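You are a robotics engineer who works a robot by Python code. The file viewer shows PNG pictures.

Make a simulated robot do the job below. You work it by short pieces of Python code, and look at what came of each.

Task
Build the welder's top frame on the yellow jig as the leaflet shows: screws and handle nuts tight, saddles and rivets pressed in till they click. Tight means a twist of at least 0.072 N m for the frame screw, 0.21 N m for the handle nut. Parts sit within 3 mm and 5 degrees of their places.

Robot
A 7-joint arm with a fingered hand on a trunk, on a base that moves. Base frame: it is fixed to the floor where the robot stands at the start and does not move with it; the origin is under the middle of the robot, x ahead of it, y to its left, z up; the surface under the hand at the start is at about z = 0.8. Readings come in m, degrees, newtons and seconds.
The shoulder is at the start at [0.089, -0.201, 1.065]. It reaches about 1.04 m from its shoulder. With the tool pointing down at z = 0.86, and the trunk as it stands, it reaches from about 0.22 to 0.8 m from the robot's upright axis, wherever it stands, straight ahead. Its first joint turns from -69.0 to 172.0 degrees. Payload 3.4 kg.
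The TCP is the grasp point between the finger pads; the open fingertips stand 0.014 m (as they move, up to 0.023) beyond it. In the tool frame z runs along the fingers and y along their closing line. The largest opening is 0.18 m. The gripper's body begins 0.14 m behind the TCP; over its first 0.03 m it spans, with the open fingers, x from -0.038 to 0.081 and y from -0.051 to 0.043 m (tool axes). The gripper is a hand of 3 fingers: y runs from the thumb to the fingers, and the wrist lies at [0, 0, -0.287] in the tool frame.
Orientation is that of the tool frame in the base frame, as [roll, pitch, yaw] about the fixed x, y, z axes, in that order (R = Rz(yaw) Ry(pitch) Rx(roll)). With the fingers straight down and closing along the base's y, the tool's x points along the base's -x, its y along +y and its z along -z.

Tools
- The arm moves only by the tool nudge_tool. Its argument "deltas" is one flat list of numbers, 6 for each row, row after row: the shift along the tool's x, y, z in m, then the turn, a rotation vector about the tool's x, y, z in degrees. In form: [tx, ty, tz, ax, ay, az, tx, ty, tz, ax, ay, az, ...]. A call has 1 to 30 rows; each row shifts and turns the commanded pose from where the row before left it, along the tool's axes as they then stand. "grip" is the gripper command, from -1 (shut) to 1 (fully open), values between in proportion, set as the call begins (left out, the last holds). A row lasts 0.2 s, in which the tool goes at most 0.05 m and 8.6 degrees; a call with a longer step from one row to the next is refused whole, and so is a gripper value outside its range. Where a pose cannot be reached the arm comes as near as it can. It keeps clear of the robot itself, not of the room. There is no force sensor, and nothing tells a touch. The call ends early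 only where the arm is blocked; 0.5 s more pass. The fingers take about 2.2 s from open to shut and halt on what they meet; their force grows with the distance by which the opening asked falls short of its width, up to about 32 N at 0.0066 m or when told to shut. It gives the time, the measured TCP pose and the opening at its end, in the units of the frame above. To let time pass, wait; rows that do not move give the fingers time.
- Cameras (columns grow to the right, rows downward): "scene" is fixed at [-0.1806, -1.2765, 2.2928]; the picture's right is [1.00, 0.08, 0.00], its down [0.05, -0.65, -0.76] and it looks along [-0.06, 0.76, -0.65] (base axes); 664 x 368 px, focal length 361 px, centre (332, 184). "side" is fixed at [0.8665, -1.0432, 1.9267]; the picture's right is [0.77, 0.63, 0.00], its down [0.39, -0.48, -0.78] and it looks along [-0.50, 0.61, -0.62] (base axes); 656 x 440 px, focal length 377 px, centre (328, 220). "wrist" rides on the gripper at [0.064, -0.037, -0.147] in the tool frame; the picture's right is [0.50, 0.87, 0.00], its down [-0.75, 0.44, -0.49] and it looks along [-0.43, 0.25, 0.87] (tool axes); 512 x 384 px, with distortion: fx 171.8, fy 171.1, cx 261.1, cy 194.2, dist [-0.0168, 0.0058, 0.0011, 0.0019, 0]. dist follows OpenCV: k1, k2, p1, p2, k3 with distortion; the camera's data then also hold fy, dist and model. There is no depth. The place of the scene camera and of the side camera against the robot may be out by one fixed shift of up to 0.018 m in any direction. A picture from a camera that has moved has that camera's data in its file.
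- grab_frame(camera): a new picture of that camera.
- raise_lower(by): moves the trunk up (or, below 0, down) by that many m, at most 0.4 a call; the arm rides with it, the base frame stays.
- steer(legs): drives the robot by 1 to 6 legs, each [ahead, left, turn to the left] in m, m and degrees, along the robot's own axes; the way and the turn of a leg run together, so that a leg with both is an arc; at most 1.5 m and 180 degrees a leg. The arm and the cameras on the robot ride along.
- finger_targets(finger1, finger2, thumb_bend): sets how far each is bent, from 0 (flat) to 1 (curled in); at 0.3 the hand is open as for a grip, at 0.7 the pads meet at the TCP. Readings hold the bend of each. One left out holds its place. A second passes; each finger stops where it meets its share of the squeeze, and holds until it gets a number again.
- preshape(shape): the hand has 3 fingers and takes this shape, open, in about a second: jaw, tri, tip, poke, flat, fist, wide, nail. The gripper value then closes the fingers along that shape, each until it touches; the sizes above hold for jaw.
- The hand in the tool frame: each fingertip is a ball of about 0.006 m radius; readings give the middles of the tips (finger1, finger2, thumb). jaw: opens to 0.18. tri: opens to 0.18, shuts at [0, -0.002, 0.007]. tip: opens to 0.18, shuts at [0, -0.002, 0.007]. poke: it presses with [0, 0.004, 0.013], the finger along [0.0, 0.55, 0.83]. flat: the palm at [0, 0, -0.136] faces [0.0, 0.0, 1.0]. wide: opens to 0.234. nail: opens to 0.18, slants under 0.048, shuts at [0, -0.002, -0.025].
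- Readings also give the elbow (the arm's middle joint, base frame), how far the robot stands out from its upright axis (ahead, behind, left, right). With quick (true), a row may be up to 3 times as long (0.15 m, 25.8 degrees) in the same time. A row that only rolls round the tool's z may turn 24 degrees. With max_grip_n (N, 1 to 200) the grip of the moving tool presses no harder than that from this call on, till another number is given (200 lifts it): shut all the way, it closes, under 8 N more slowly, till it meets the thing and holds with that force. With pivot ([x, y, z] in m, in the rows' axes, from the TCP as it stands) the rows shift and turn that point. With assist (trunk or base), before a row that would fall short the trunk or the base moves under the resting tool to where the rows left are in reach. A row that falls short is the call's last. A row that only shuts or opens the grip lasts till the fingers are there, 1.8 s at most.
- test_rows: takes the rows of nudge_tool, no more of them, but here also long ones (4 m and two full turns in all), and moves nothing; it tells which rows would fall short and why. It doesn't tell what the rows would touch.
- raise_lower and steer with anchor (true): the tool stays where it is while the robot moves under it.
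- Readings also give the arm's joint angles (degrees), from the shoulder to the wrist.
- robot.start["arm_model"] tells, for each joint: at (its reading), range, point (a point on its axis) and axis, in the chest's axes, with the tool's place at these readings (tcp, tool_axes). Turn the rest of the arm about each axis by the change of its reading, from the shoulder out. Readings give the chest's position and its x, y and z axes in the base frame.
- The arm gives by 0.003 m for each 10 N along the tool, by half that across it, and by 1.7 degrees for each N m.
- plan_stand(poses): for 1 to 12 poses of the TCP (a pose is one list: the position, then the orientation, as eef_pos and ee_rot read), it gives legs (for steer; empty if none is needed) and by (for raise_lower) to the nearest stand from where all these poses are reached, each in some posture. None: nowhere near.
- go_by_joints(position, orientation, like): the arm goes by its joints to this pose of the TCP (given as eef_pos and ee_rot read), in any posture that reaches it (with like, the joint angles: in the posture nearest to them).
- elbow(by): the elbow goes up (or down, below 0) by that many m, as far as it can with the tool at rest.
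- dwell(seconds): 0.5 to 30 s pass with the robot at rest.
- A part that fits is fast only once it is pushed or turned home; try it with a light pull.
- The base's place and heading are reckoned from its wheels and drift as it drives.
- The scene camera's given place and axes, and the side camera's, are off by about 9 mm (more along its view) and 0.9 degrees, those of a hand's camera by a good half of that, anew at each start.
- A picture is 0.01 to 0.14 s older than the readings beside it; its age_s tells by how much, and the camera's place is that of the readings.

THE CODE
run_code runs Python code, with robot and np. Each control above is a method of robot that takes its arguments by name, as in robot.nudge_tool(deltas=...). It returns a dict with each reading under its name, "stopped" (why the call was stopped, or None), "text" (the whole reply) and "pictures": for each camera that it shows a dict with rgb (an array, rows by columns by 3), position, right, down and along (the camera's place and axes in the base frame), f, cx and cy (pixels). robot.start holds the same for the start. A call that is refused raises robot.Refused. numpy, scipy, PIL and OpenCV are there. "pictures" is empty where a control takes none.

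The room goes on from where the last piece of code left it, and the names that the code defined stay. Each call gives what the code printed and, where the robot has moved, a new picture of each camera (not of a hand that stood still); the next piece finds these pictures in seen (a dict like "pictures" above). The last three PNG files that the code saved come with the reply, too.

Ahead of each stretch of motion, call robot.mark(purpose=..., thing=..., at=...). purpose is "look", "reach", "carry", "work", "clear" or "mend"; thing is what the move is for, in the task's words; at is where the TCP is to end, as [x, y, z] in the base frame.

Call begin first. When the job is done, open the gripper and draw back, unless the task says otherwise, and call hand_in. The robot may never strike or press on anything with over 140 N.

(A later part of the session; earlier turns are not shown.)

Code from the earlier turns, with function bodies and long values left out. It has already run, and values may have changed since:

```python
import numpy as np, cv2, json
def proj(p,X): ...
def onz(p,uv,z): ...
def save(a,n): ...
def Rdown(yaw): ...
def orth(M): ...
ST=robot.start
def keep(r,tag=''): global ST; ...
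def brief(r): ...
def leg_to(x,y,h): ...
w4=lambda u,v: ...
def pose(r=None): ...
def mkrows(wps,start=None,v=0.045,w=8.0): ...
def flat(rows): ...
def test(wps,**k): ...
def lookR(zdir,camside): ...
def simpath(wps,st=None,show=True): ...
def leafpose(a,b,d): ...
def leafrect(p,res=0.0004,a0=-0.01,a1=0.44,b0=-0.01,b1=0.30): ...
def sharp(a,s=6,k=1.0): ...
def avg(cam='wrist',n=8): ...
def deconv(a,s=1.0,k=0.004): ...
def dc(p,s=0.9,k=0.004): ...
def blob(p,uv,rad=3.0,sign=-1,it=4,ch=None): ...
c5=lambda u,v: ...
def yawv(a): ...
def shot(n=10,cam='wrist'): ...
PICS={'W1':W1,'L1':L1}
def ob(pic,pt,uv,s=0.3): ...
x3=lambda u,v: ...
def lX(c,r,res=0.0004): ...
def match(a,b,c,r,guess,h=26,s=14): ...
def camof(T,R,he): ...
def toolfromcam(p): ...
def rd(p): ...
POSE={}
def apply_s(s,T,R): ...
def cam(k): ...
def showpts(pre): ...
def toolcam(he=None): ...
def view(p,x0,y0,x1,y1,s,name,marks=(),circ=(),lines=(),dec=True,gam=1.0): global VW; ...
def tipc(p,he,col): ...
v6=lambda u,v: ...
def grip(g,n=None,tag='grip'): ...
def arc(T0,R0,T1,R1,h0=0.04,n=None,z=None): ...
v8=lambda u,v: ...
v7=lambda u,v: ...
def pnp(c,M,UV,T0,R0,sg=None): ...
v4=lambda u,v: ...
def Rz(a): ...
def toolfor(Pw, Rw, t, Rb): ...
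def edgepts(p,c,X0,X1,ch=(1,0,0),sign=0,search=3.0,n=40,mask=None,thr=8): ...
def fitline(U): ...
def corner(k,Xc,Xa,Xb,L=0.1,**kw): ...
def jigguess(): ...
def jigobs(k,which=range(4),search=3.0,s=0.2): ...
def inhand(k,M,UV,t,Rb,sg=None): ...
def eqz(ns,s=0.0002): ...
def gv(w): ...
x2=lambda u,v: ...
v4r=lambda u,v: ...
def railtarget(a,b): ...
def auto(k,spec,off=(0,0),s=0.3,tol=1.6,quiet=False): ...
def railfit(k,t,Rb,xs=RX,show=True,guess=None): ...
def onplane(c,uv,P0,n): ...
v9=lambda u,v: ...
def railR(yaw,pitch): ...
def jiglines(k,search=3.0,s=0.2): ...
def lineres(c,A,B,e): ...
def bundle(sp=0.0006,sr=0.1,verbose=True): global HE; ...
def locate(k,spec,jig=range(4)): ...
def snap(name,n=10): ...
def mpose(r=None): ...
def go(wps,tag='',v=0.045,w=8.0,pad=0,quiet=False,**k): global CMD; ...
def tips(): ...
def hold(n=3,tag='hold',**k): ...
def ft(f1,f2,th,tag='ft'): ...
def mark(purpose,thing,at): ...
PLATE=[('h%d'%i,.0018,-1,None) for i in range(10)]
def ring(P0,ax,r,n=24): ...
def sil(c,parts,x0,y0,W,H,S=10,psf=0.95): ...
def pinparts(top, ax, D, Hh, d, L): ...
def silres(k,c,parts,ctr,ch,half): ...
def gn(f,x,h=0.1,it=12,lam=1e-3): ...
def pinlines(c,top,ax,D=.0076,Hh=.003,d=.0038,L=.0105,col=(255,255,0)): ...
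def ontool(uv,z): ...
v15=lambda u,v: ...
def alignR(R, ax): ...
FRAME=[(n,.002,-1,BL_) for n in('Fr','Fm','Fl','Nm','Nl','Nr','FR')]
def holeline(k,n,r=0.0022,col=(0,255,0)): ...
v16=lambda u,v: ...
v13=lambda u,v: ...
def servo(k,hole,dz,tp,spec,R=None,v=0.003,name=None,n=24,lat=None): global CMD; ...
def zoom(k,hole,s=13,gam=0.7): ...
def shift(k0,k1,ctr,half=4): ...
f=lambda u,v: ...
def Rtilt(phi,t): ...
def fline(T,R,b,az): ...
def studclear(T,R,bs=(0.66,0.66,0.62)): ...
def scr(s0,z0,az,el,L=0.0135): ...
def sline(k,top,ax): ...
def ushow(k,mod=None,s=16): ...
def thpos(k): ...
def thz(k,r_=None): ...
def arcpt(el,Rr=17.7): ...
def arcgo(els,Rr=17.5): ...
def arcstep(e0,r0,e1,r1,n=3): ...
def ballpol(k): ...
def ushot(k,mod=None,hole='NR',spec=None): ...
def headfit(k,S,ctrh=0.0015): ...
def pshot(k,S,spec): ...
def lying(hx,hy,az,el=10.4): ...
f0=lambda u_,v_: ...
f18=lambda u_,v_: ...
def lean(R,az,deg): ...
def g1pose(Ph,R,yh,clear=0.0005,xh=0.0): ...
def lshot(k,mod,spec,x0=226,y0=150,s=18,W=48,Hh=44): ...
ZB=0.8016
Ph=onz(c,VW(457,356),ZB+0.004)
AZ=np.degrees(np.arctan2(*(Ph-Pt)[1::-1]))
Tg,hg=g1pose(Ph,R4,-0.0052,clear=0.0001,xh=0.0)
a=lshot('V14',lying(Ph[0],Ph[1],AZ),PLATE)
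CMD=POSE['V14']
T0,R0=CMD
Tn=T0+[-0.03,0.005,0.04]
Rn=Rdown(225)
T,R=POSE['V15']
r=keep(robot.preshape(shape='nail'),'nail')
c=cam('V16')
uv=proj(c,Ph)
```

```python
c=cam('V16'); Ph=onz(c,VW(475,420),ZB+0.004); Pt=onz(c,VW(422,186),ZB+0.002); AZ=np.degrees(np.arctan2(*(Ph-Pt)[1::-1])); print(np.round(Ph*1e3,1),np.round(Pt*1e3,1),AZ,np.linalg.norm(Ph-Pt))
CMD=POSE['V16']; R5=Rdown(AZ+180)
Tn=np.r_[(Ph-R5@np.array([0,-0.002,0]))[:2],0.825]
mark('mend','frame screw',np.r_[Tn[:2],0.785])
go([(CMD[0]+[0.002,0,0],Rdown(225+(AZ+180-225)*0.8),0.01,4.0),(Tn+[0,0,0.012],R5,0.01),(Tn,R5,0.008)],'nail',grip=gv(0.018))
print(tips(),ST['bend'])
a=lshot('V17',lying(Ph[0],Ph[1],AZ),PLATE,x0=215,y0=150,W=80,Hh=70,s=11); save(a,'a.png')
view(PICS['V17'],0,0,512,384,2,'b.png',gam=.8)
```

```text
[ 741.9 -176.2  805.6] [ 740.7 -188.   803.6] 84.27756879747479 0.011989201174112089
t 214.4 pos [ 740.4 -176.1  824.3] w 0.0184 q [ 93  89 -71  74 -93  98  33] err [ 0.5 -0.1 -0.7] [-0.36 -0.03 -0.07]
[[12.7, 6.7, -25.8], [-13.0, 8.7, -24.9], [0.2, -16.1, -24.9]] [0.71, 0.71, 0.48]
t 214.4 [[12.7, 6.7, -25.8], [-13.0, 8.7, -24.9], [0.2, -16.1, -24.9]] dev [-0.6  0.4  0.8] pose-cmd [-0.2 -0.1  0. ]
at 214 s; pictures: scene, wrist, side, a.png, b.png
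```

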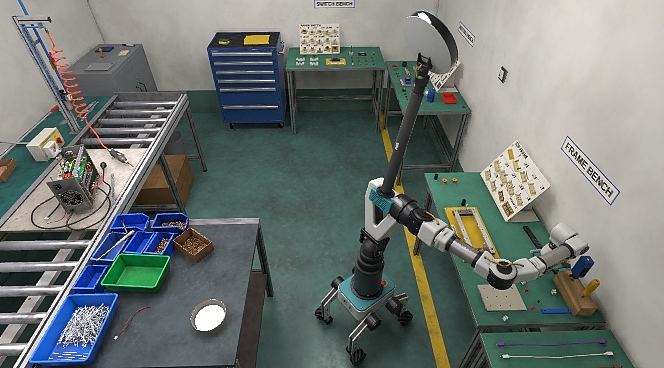

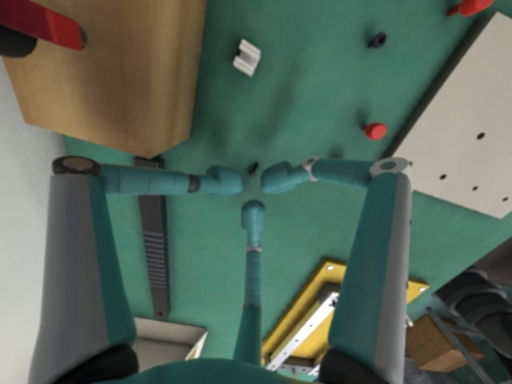

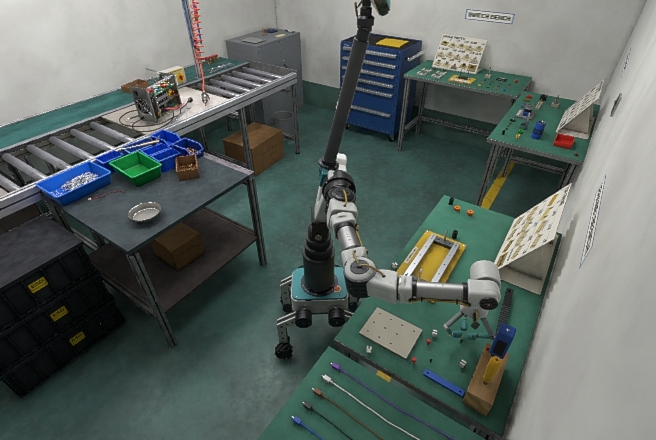

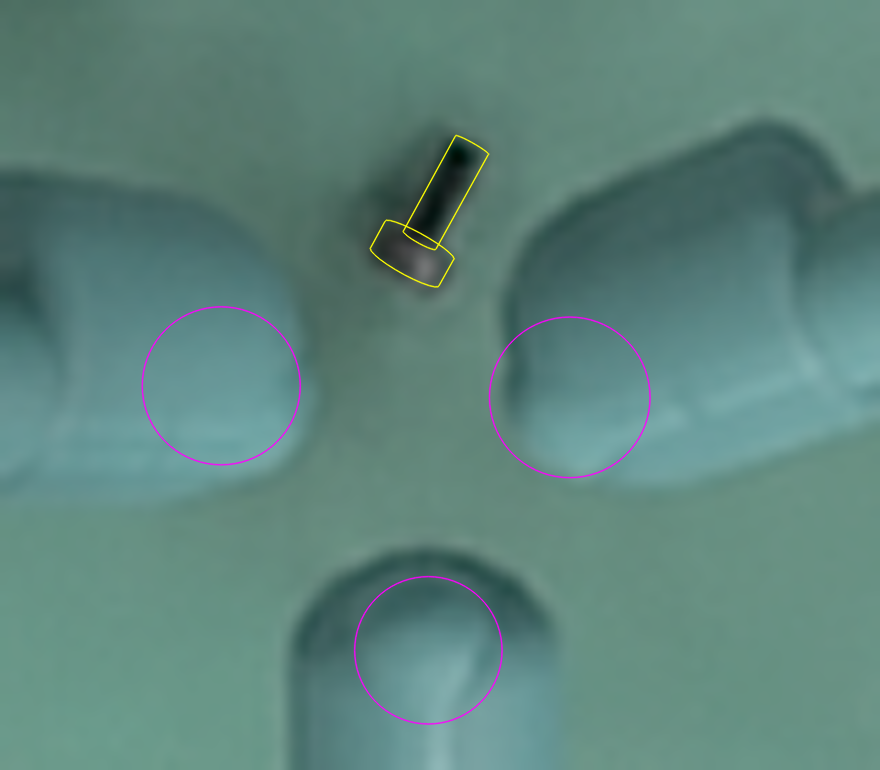

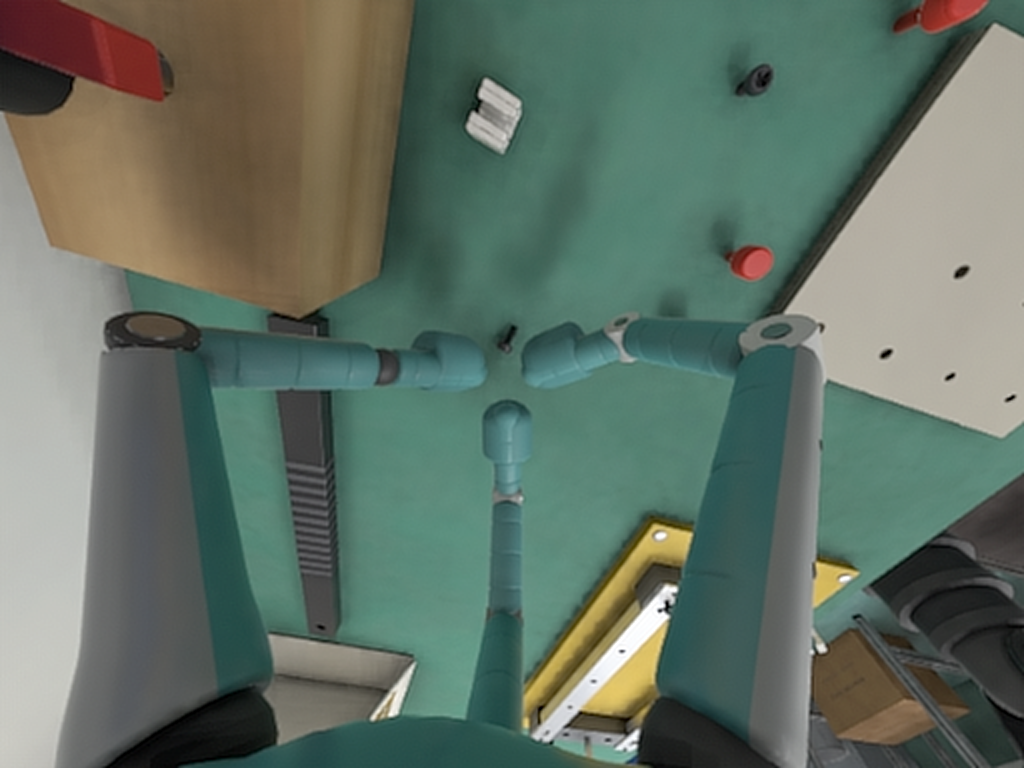

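```python
FL=np.array([0.5262,0.2265,0.8303])
R6=Rdown(AZ+270)
Ri=lean(Rdown(6.1),276.1,55); tpi=np.array([0,0.011,0.013])
Ti=FL-Ri@tpi; print(np.round(Ti*1e3),np.round((Ti-Ri[:,2]*0.287)*1e3))
wps=[(np.r_[CMD[0][:2],0.85],CMD[1]),(np.r_[CMD[0][:2],0.85],R6),(np.r_[CMD[0][:2],0.815],R6),(np.r_[CMD[0][:2],0.86],R6),(np.array([0.64,0.03,0.91]),lean(Rdown(0),276,25)),(Ti+[0.005,0,0.05],Ri),(Ti,Ri)]
r=robot.test_rows(deltas=flat(mkrows(wps,v=1,w=180)[0])); print(r['text'])
o=simpath(wps)
print(studclear(Ti,Ri,bs=(.66,.66,.69)))
```

```text
[527. 222. 847.] [ 552.  -12. 1011.]
every row is in reach
fingertips at the last pose, as now bent (base frame): [[0.542, 0.193, 0.854], [0.516, 0.19, 0.854], [0.528, 0.205, 0.873]]
[ 95  87 -70  72 -94 101  32] 0.0
[ 95  87 -70  72 -94 101  -4] 0.0
[ 95  87 -70  72 -94 101 -40] 0.0
[ 94  87 -71  73 -93  99 -57] 0.0
[ 95  88 -69  86 -79  94 -46] 0.0
[ 91  88 -71 101 -65  69 -40] 0.0
[ 81  85 -78 113 -58  36 -48] 0.0
[ 79  85 -80 113 -57  33 -51] 0.0
[[np.float64(170.1), np.float64(149.1), np.float64(197.2)], [np.float64(65.7), np.float64(35.8), np.float64(52.7)]]
at 214 s; pictures: scene, wrist, side
```

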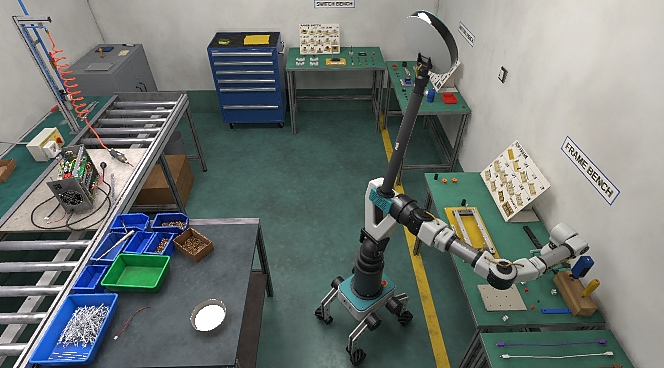

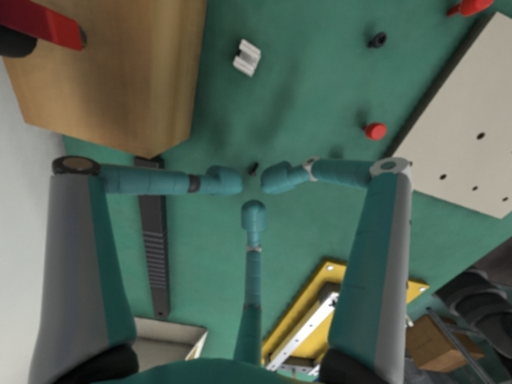

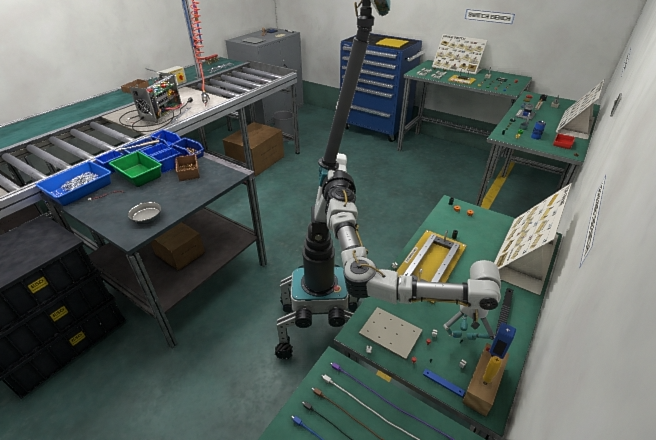

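```python
CMD=POSE['V17']
mark('mend','frame screw',np.r_[Ph[:2],0.815])
go([(np.r_[CMD[0][:2]-[0.008,0],0.85],CMD[1],0.015)],'up')
ft(0.686,0.686,0.645); r=keep(robot.dwell(seconds=0.5),'dw'); print(tips(),ST['bend'])
```

```text
t 215.2 pos [ 731.6 -176.7  850.7] w 0.0184 q [ 94  89 -69  76 -94 102  34] err [-0.1 -0.7  0.7] [ 0.02 -0.16 -0.04]
t 216.6 None w 0.0 bend [0.73, 0.73, 0.52] tips [[5.3, 2.7, -17.2], [-5.3, 3.7, -18.3], [-0.1, -8.1, -17.2]] err [ 0.  -0.8  0.7]
[[5.1, 3.2, -14.1], [-5.7, 2.9, -13.8], [0.3, -7.0, -15.4]] [0.73, 0.73, 0.55]
at 217 s; pictures: scene, wrist, side
```

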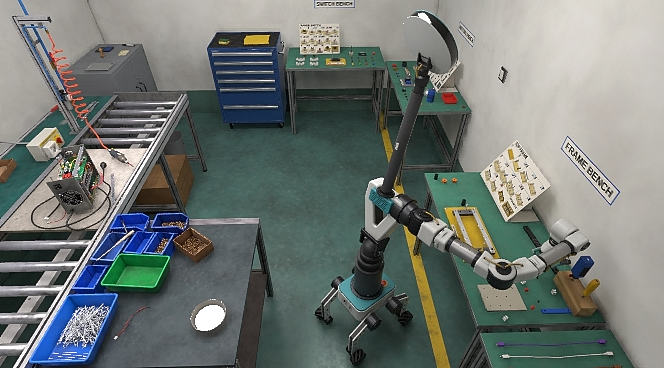

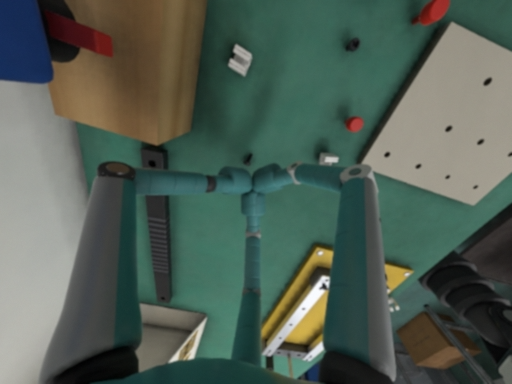

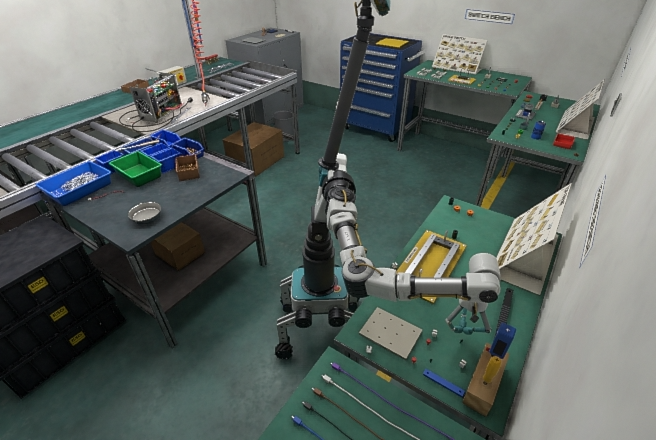

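```python
go([(CMD[0]+[-0.002,0,0.004],Rdown(304))],'turn')
r=keep(robot.preshape(shape='jaw'),'jaw'); print(tips())
R6=lean(Rdown(AZ+270),AZ+180,3.0)
def g5pose(Ph,R,yh,clear):
    zlow=(np.array([[0.008,0.005,0.0073],[-0.008,0.005,0.0073]])@R.T)[:,2].min(); Tz=ZB+0.0062+clear-zlow
    zh=(Ph[2]-Tz-R[2,1]*yh)/R[2,2]; h=np.array([0,yh,zh]); return Ph-R@h,h
Tg,hg=g5pose(Ph,R6,-0.0025,0.0003); print(np.round(Tg*1e3,1),np.round(hg*1e3,1))
go([(CMD[0],Rdown(322),0.01,3),(Tg+[0,0,0.025],R6,0.008,7),(Tg+[0,0,0.013],R6,0.006)],'over',grip=gv(0.02))
print(tips())
ft(0.688,0.688,0.645)
a=lshot('V18',lying(Ph[0],Ph[1],AZ),PLATE+[FRAME[0],FRAME[1]]); save(a,'a.png')
```

```text
t 218.9 pos [ 729.5 -176.8  853.7] w 0.0 q [ 93  90 -67  76 -93 102  -6] err [-0.2 -0.7 -0.3] [ 0.18 -0.1   0.31]
[[81.3, 47.5, 7.5], [-81.0, 47.6, 7.7], [0.2, -94.4, 7.8]]
[ 741.6 -179.2  815.7] [ 0.  -2.5 10.2]
t 222.9 pos [ 741.9 -179.4  829.6] w 0.0183 q [ 88  90 -67  73 -90  96 -59] err [ 0.3 -0.2  1. ] [0.15 0.02 0.33]
[[13.9, 7.5, 6.2], [-14.5, 8.4, 7.0], [-0.1, -16.2, 8.3]]
t 223.7 None w 0.0124 bend [0.68, 0.68, 0.64] tips [[9.0, 5.5, 7.0], [-9.5, 4.9, 7.3], [-0.1, -19.8, 8.0]] err [ 0.3 -0.2  1. ]
t 223.7 [[9.0, 5.5, 7.0], [-9.5, 4.9, 7.3], [-0.1, -19.8, 8.0]] dev [ 0.2 -0.4 -0. ] pose-cmd [ 0.4 -0.4  0.7]
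at 224 s; pictures: scene, wrist, side, a.png
```

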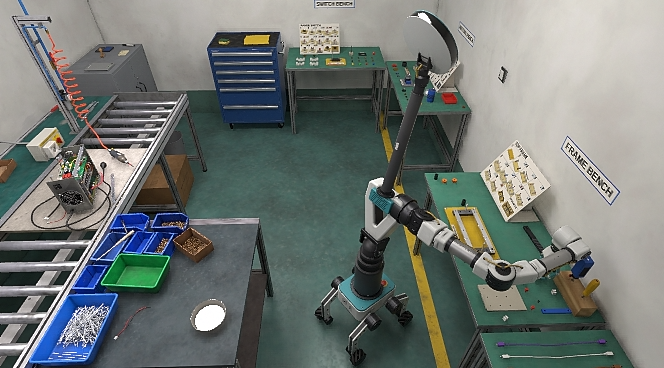

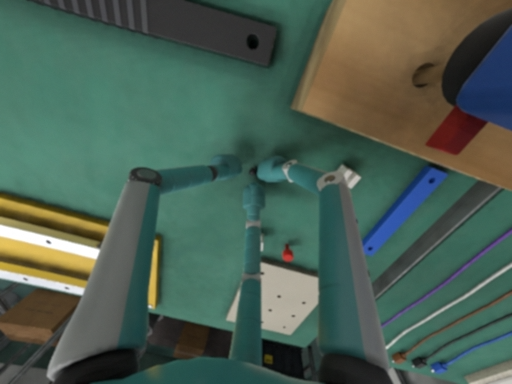

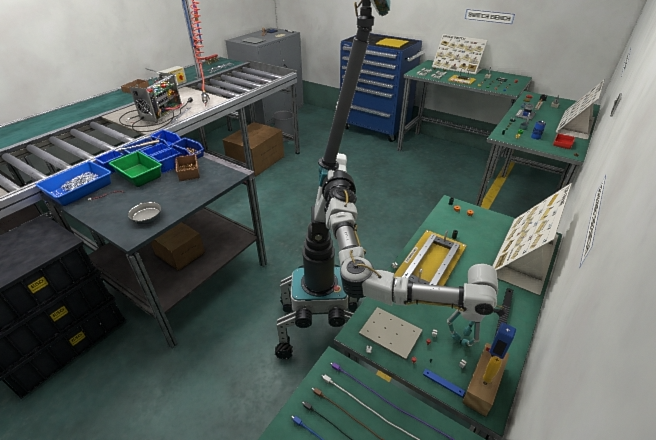

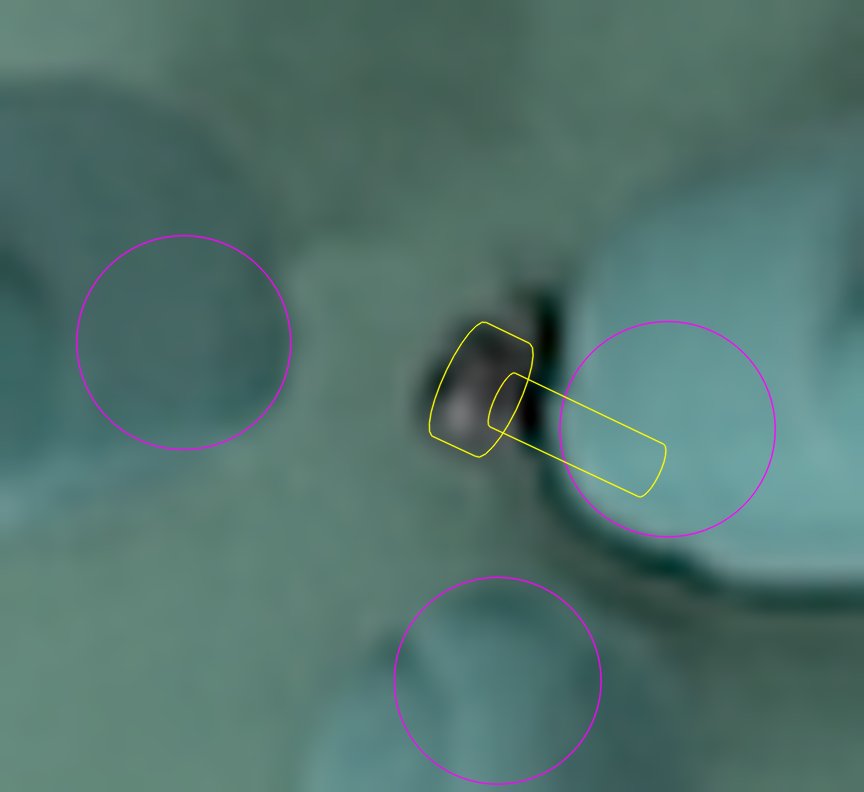

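```python
ft(0.693,0.693,0.645)
CMD=POSE['V18']
go([(Tg+[0,0,0.005],R6,0.004),(Tg,R6,0.0025)],'down',max_grip_n=4)
a=lshot('V19',lying(Ph[0],Ph[1],AZ),PLATE+[FRAME[0],FRAME[1]]); T,R=POSE['V19']; print('head in tool',np.round(R.T@(Ph-T)*1e3,1),np.round(hg*1e3,1),ST['bend'])
save(a,'a.png')
```

```text
t 224.6 None w 0.0111 bend [0.69, 0.69, 0.64] tips [[8.0, 5.2, 6.7], [-7.9, 3.0, 6.5], [-0.1, -19.8, 8.0]] err [ 0.3 -0.2  0.9]
t 226.2 pos [ 742.  -178.6  815.1] w 0.0111 q [ 86  90 -68  74 -89  94 -59] err [ 0.4  0.7 -0.6] [0.15 0.02 0.23]
t 226.2 [[8.0, 5.2, 6.7], [-7.9, 3.0, 6.5], [-0.1, -19.8, 8.0]] dev [-0.2  0.5  0.3] pose-cmd [ 0.3  0.8 -0.1]
head in tool [-0.2 -1.6 10.1] [ 0.  -2.5 10.2] [0.69, 0.69, 0.64]
at 226 s; pictures: scene, wrist, side, a.png
```

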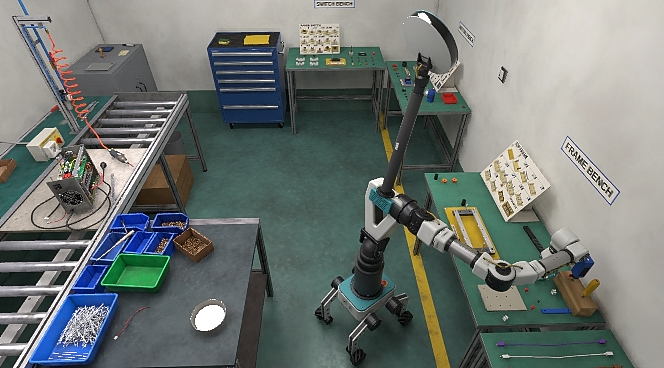

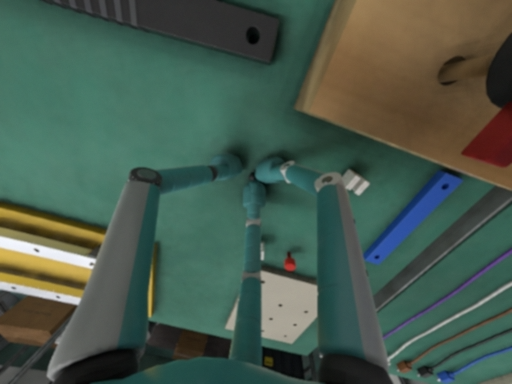

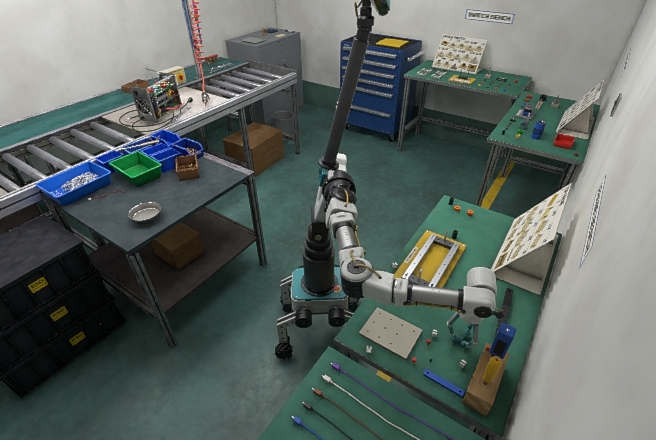

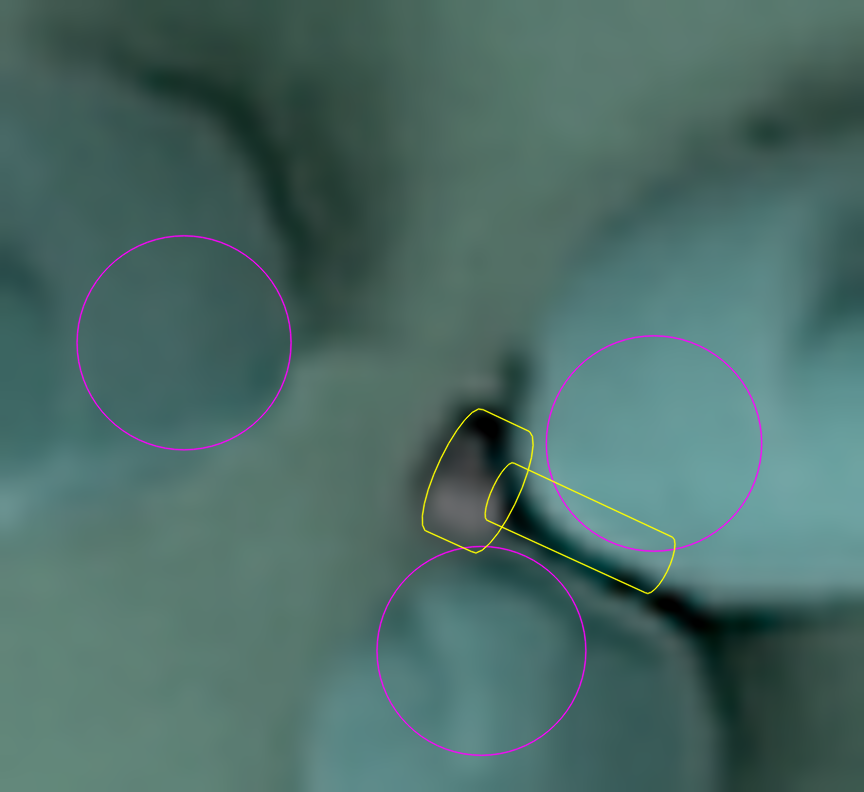

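```python
r=keep(robot.finger_targets(thumb_bend=0.72),'th'); print(tips(),r['bend'])
r=keep(robot.dwell(seconds=1.8),'dw')
a=lshot('V20',lying(Ph[0],Ph[1],AZ),PLATE+[FRAME[0],FRAME[1]]); T,R=POSE['V20']; print('head in tool',np.round(R.T@(Ph-T)*1e3,1),np.round(hg*1e3,1),ST['bend'])
save(a,'a.png')
```

```text
[[8.0, 5.2, 6.7], [-8.1, 5.2, 7.0], [0.5, -8.6, 8.2]] [0.69, 0.69, 0.69]
t 229.5 [[8.4, 3.1, 6.7], [-7.8, 3.6, 7.5], [0.4, -6.2, 6.1]] dev [ 0.3 -0.2  0.2] pose-cmd [0.  0.9 0.6]
head in tool [ 0.1 -1.6 10.7] [ 0.  -2.5 10.2] [0.69, 0.69, 0.69]
at 230 s; pictures: scene, wrist, side, a.png
```

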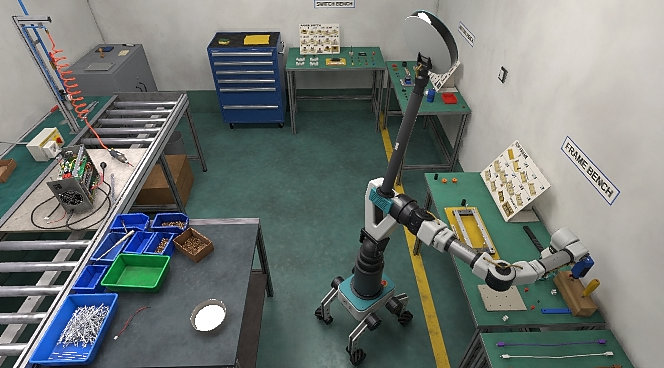

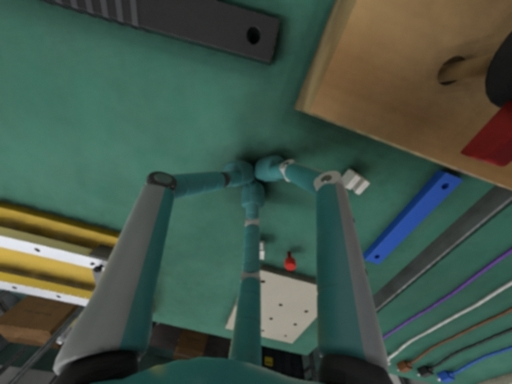

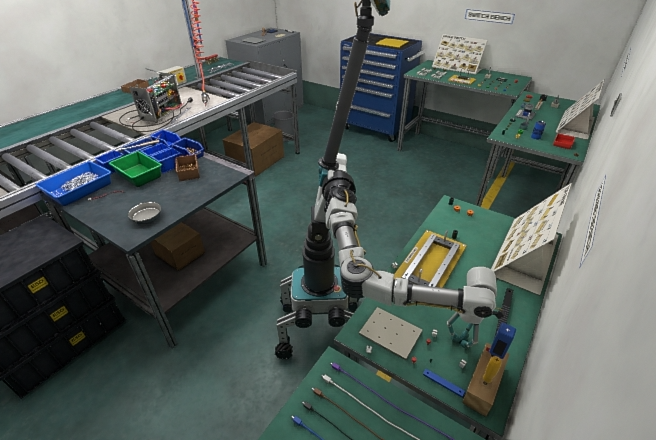

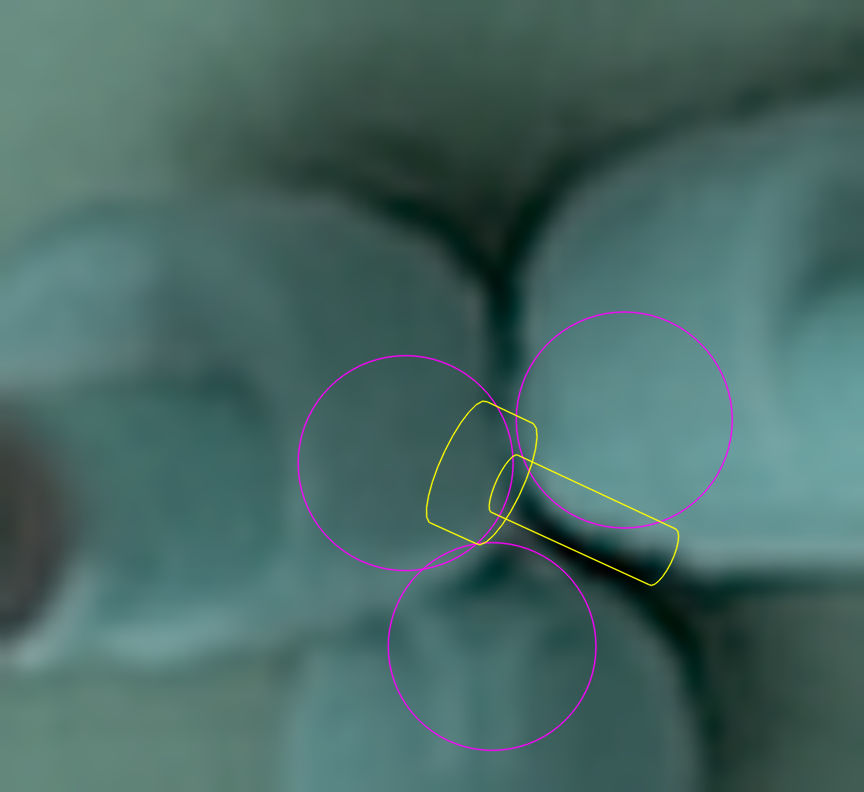

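```python
mark('mend','frame screw',CMD[0]+[0,0,0.02])
go([(CMD[0]+[0,0,0.005],R6,0.0017),(CMD[0]+[0,0,0.026],R6,0.007)],'lift')
a=lshot('V21',lying(Ph[0],Ph[1],AZ),PLATE+[FRAME[0],FRAME[1]]); print(ST['bend'])
save(a,'a.png')
```

```text
t 231.4 pos [ 741.5 -177.5  841.6] w 0.0001 q [ 88  90 -65  73 -90  98 -59] err [-0.   1.7 -0.1] [0.15 0.02 0.23]
t 231.4 [[8.3, 5.2, 8.3], [-8.6, 5.8, 8.0], [-0.5, -2.7, 6.3]] dev [-0.4 -0.3  0.2] pose-cmd [0.  0.8 0.3]
[0.69, 0.69, 0.71]
at 231 s; pictures: scene, wrist, side, a.png
```

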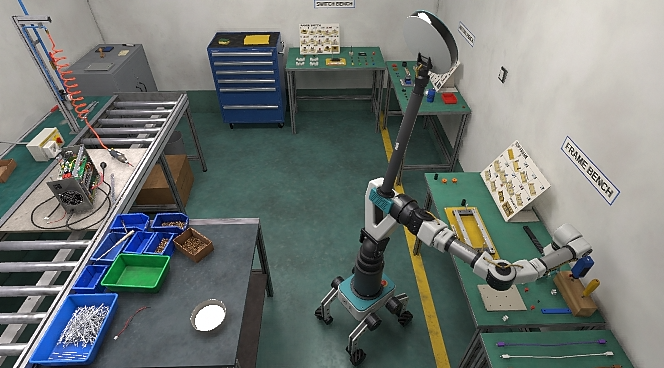

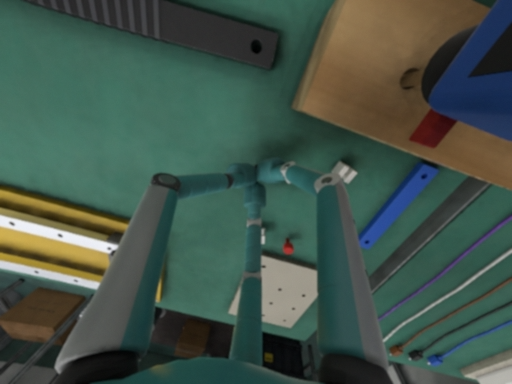

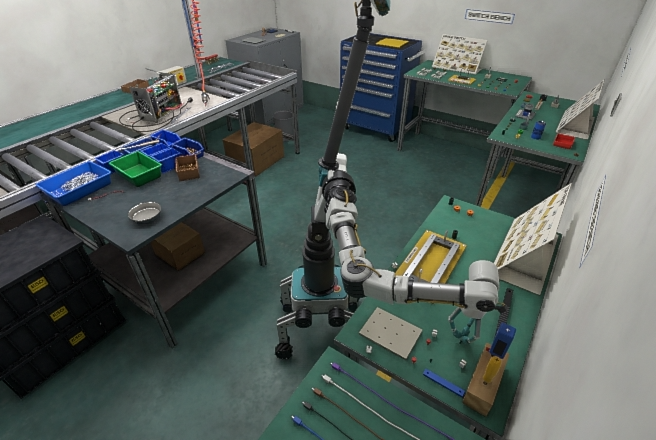

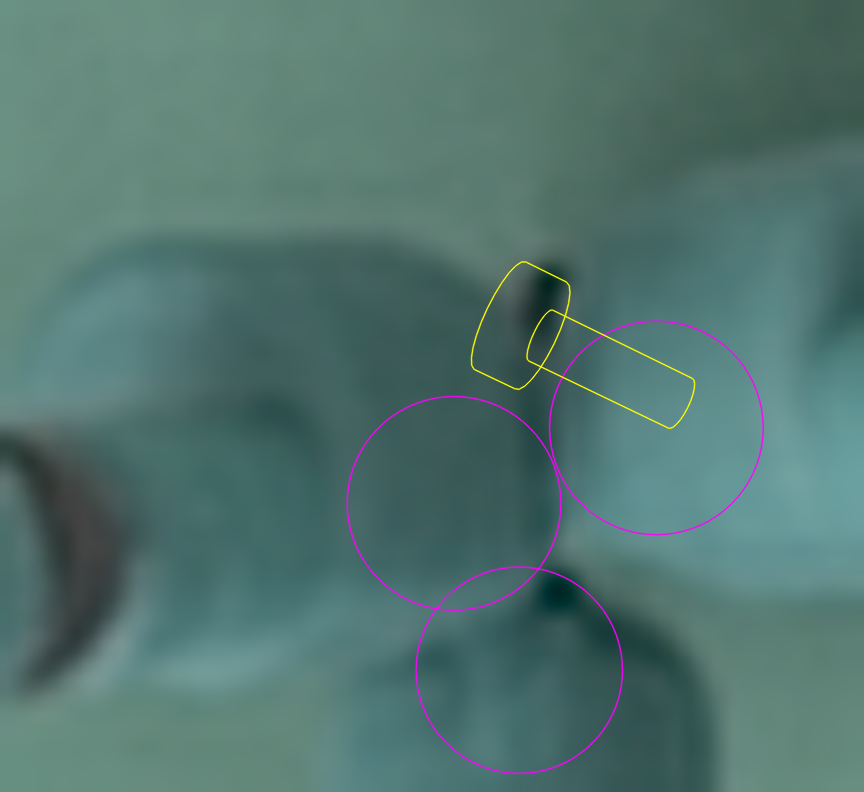

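```python
CMD=POSE['V21']
Tn=np.array([0.738,-0.176,0.852])
mark('mend','frame screw',np.r_[Ph[:2],0.784])
go([(Tn,Rdown(330)),(Tn,Rdown(204),0.01,22)],'turn',grip=gv(0.02))
r=keep(robot.preshape(shape='nail'),'nail')
snap('V22',32); auto('V22',PLATE,quiet=True); jiglines('V22'); bundle(verbose=False); print(tips())
c=cam('V22'); uv=proj(c,Ph); print(uv)
view(PICS['V22'],uv[0]-17,uv[1]-20,uv[0]+19,uv[1]+10,24,'a.png',gam=.7,lines=sline('V22',*lying(Ph[0],Ph[1],AZ)))
```

```text
t 233.9 pos [ 737.8 -174.6  851.9] w 0.0192 q [ 84  88 -57  75 -95 102  94] err [-0.2  1.4 -0.1] [-0.23 -0.19 -0.2 ]
[[83.2, 48.2, 7.6], [-82.3, 48.6, 6.7], [0.2, -96.5, 7.0]]
[252.29737111 166.44419231]
at 235 s; pictures: scene, wrist, side, a.png
```

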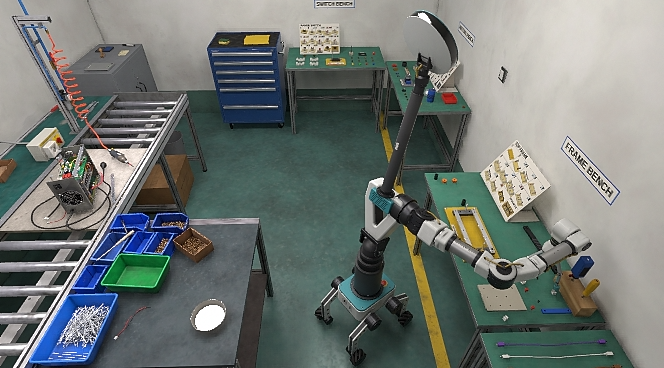

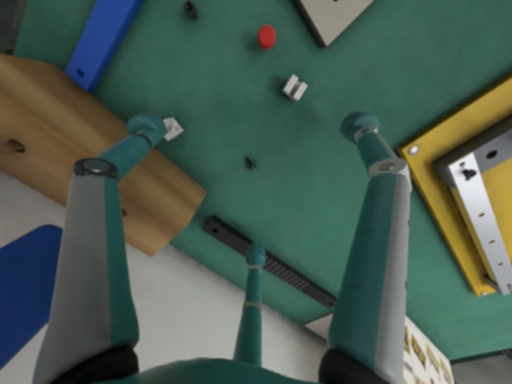

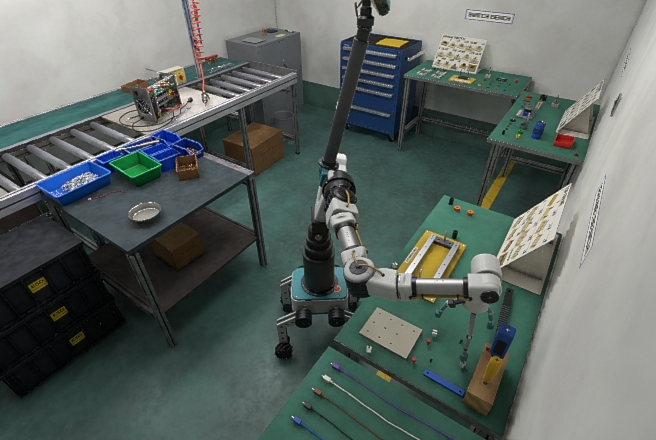

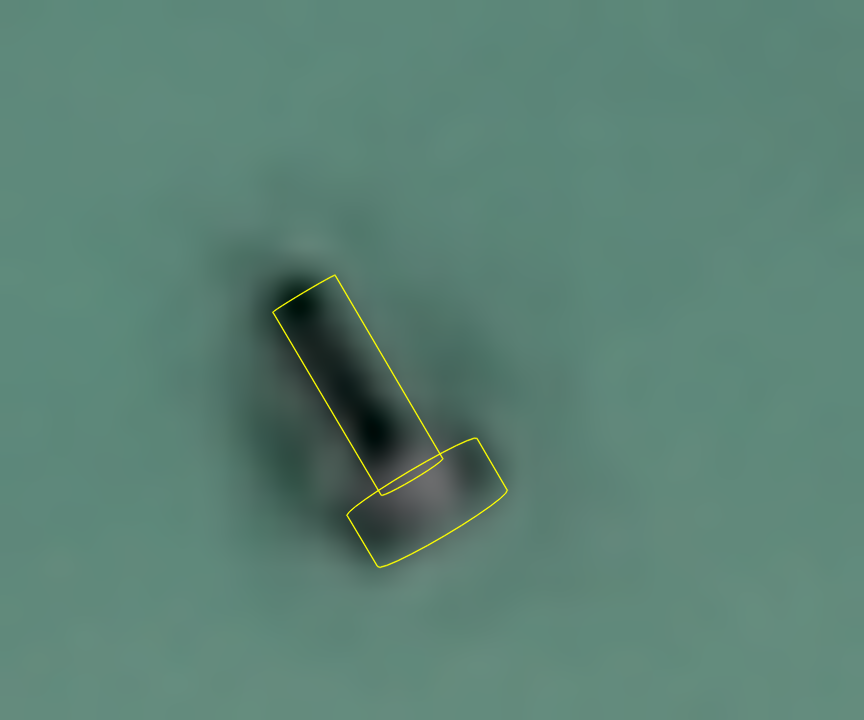

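```python
c=cam('V22'); Ph=onz(c,VW(415,492),ZB+0.004); Pt=onz(c,VW(290,285),ZB+0.002); AZ=np.degrees(np.arctan2(*(Ph-Pt)[1::-1])); print(np.round(Ph*1e3,1),AZ,np.linalg.norm(Ph-Pt))
CMD=POSE['V22']; R7=Rdown(AZ+120)
ua=np.array([np.cos(np.radians(AZ)),np.sin(np.radians(AZ)),0])
Cn=Ph-ua*0.0012
Tn=np.r_[Cn[:2],ZB+0.004-0.025]
go([(CMD[0]+[0,0,0.0],R7,1,0.2),(np.r_[Tn[:2],0.825],R7,0.004),(Tn+[0,0,0.010],R7,0.008)],'nail',grip=gv(0.022),max_grip_n=20,pad=0)
print(tips(),ST['bend'])
a=lshot('V23',lying(Ph[0],Ph[1],AZ),PLATE,x0=215,y0=160,W=80,Hh=70,s=11); save(a,'a.png')
T,R=POSE['V23']; print('head in tool',np.round(R.T@(Ph-T)*1e3,1))
```

```text
[ 742.  -177.   805.6] 84.7254411806593 0.0119458308156111
t 238.8 pos [ 741.4 -178.3  790.4] w 0.0212 q [ 77  89 -61  75 -92  93  93] err [-0.5 -0.1 -0.2] [-0.32 -0.24 -0.42]
[[15.8, 9.2, -24.0], [-14.5, 9.8, -24.1], [0.2, -17.1, -24.6]] [0.7, 0.7, 0.48]
t 238.8 [[15.8, 9.2, -24.0], [-14.5, 9.8, -24.1], [0.2, -17.1, -24.6]] dev [ 0.4 -0.  -0.4] pose-cmd [-0.2 -0.2 -0.3]
head in tool [ -0.9   1.  -15.3]
at 239 s; pictures: scene, wrist, side, a.png
```

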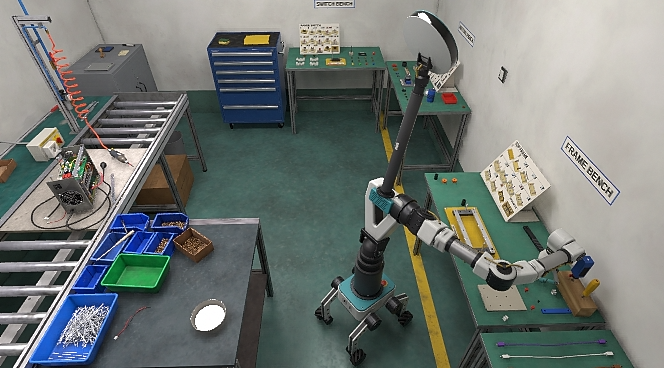

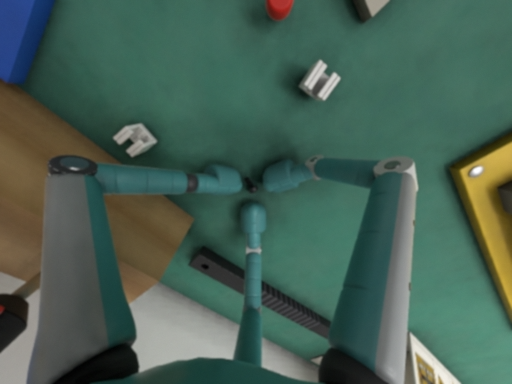

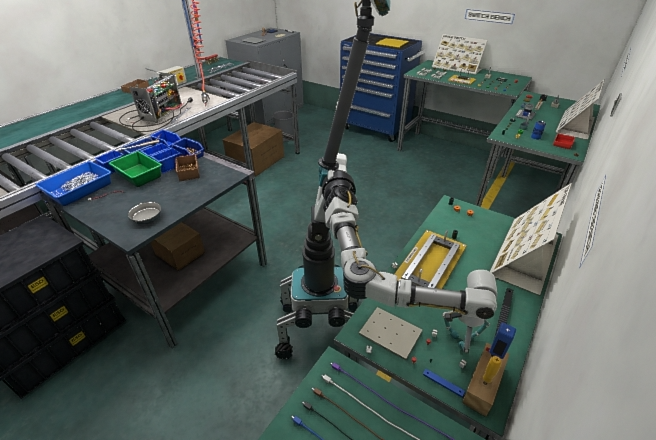

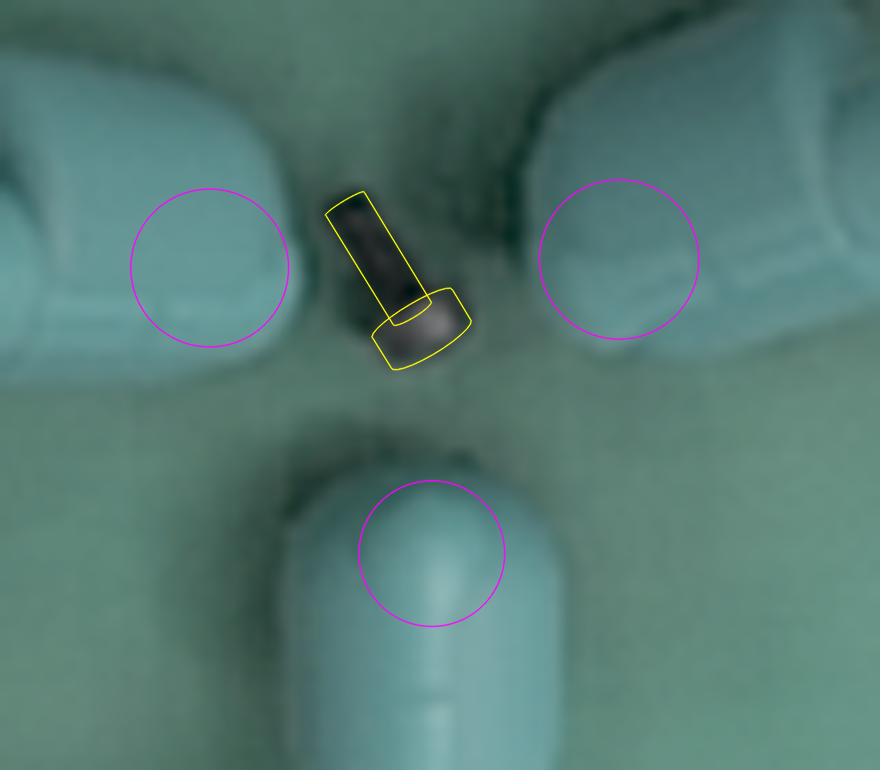

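```python
go([(CMD[0]+[0,0,-0.0075],R7,0.0025)],'down')
a=lshot('V24',lying(Ph[0],Ph[1],AZ),PLATE,x0=215,y0=160,W=80,Hh=70,s=11); save(a,'a.png')
T,R=POSE['V24']; print('head in tool',np.round(R.T@(Ph-T)*1e3,1),T)
```

```text
t 239.8 pos [ 741.5 -178.1  782.6] w 0.0212 q [ 76  89 -62  75 -91  92  93] err [-0.4  0.1 -0.5] [-0.23 -0.19 -0.42]
t 239.8 [[15.8, 9.2, -24.0], [-14.5, 9.8, -24.1], [0.2, -17.1, -24.6]] dev [ 0.1  0.  -0. ] pose-cmd [-0.6  0.  -0.5]
head in tool [ -1.1   0.7 -23. ] [ 0.74130058 -0.17818855  0.78261202]
at 240 s; pictures: scene, wrist, side, a.png
```

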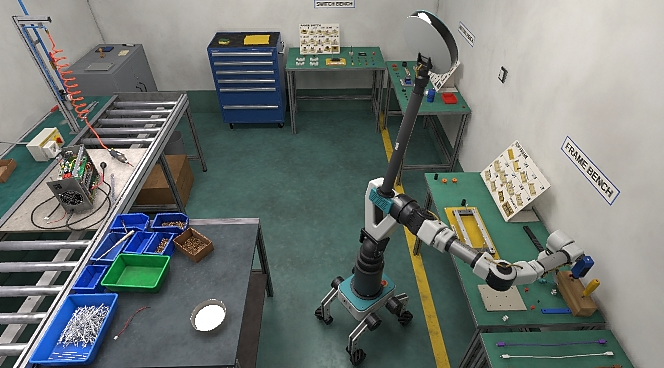

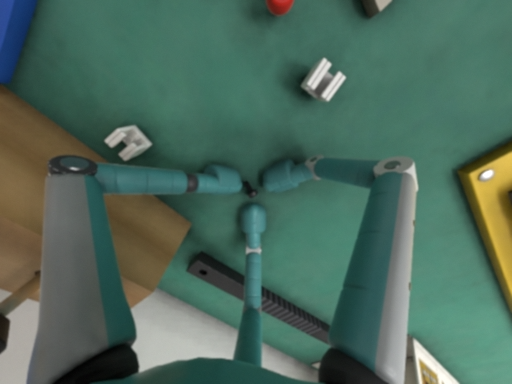

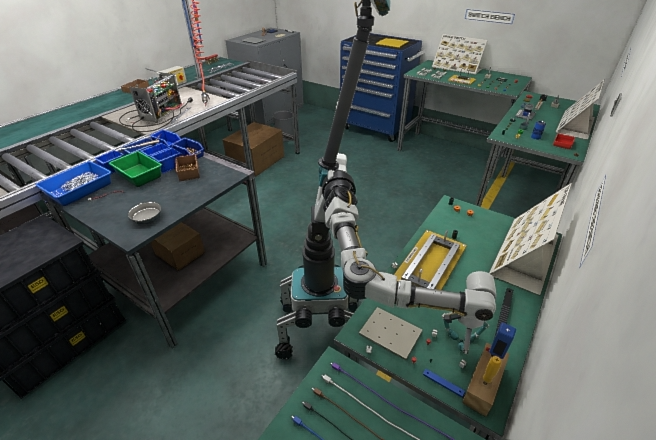

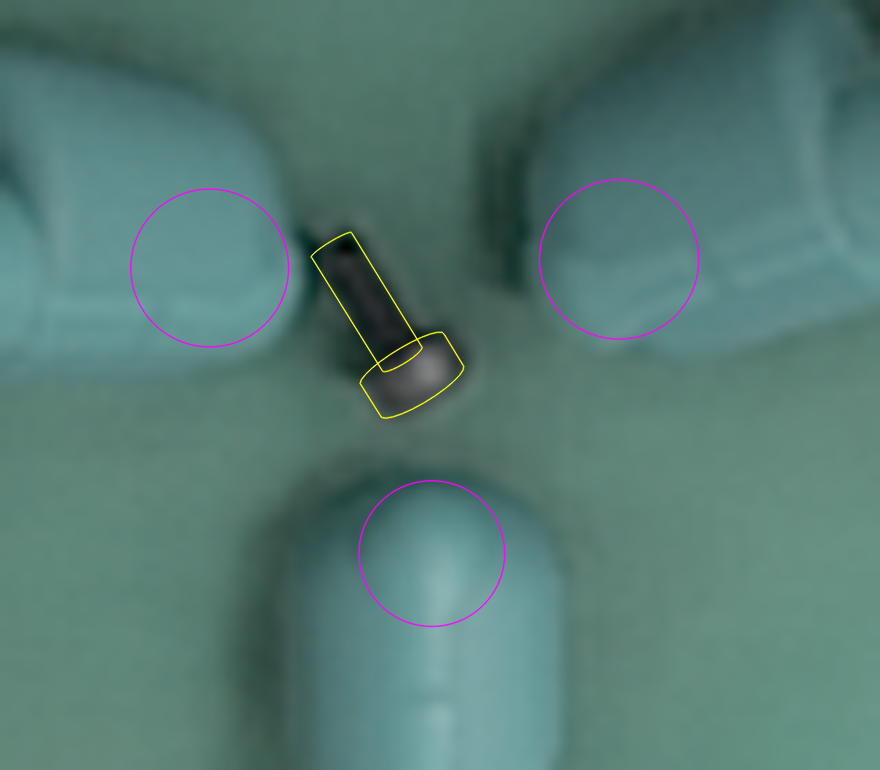

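```python
go([(CMD[0]+[0,0,-0.002],R7,0.002)],'down')
a=lshot('V25',lying(Ph[0],Ph[1],AZ),PLATE,x0=215,y0=160,W=80,Hh=70,s=11); save(a,'a.png')
T,R=POSE['V25']; print('head in tool',np.round(R.T@(Ph-T)*1e3,1),T)
for ctr in ((228,183),(272,180),(254,212),(72,165),(396,165)): print(shift('V24','V25',ctr,7))
```

```text
t 240.5 pos [ 740.9 -178.   783.3] w 0.0218 q [ 76  89 -62  75 -91  91  93] err [-1.   0.2  2.2] [-0.19 -0.28 -0.42]
t 240.5 [[15.8, 9.2, -24.0], [-15.6, 9.4, -24.1], [0.2, -17.1, -24.6]] dev [ 0.6  0.1 -0.4] pose-cmd [ 0.3 -0.9  1.7]
head in tool [ -0.7   1.9 -22.8] [ 0.74220209 -0.17908137  0.78281505]
[0.99 0.1  0.2 ]
[1.  0.1 0. ]
[1. 0. 0.]
[ 1.  -0.4  0. ]
[1. 0. 0.]
at 241 s; pictures: scene, wrist, side, a.png
```

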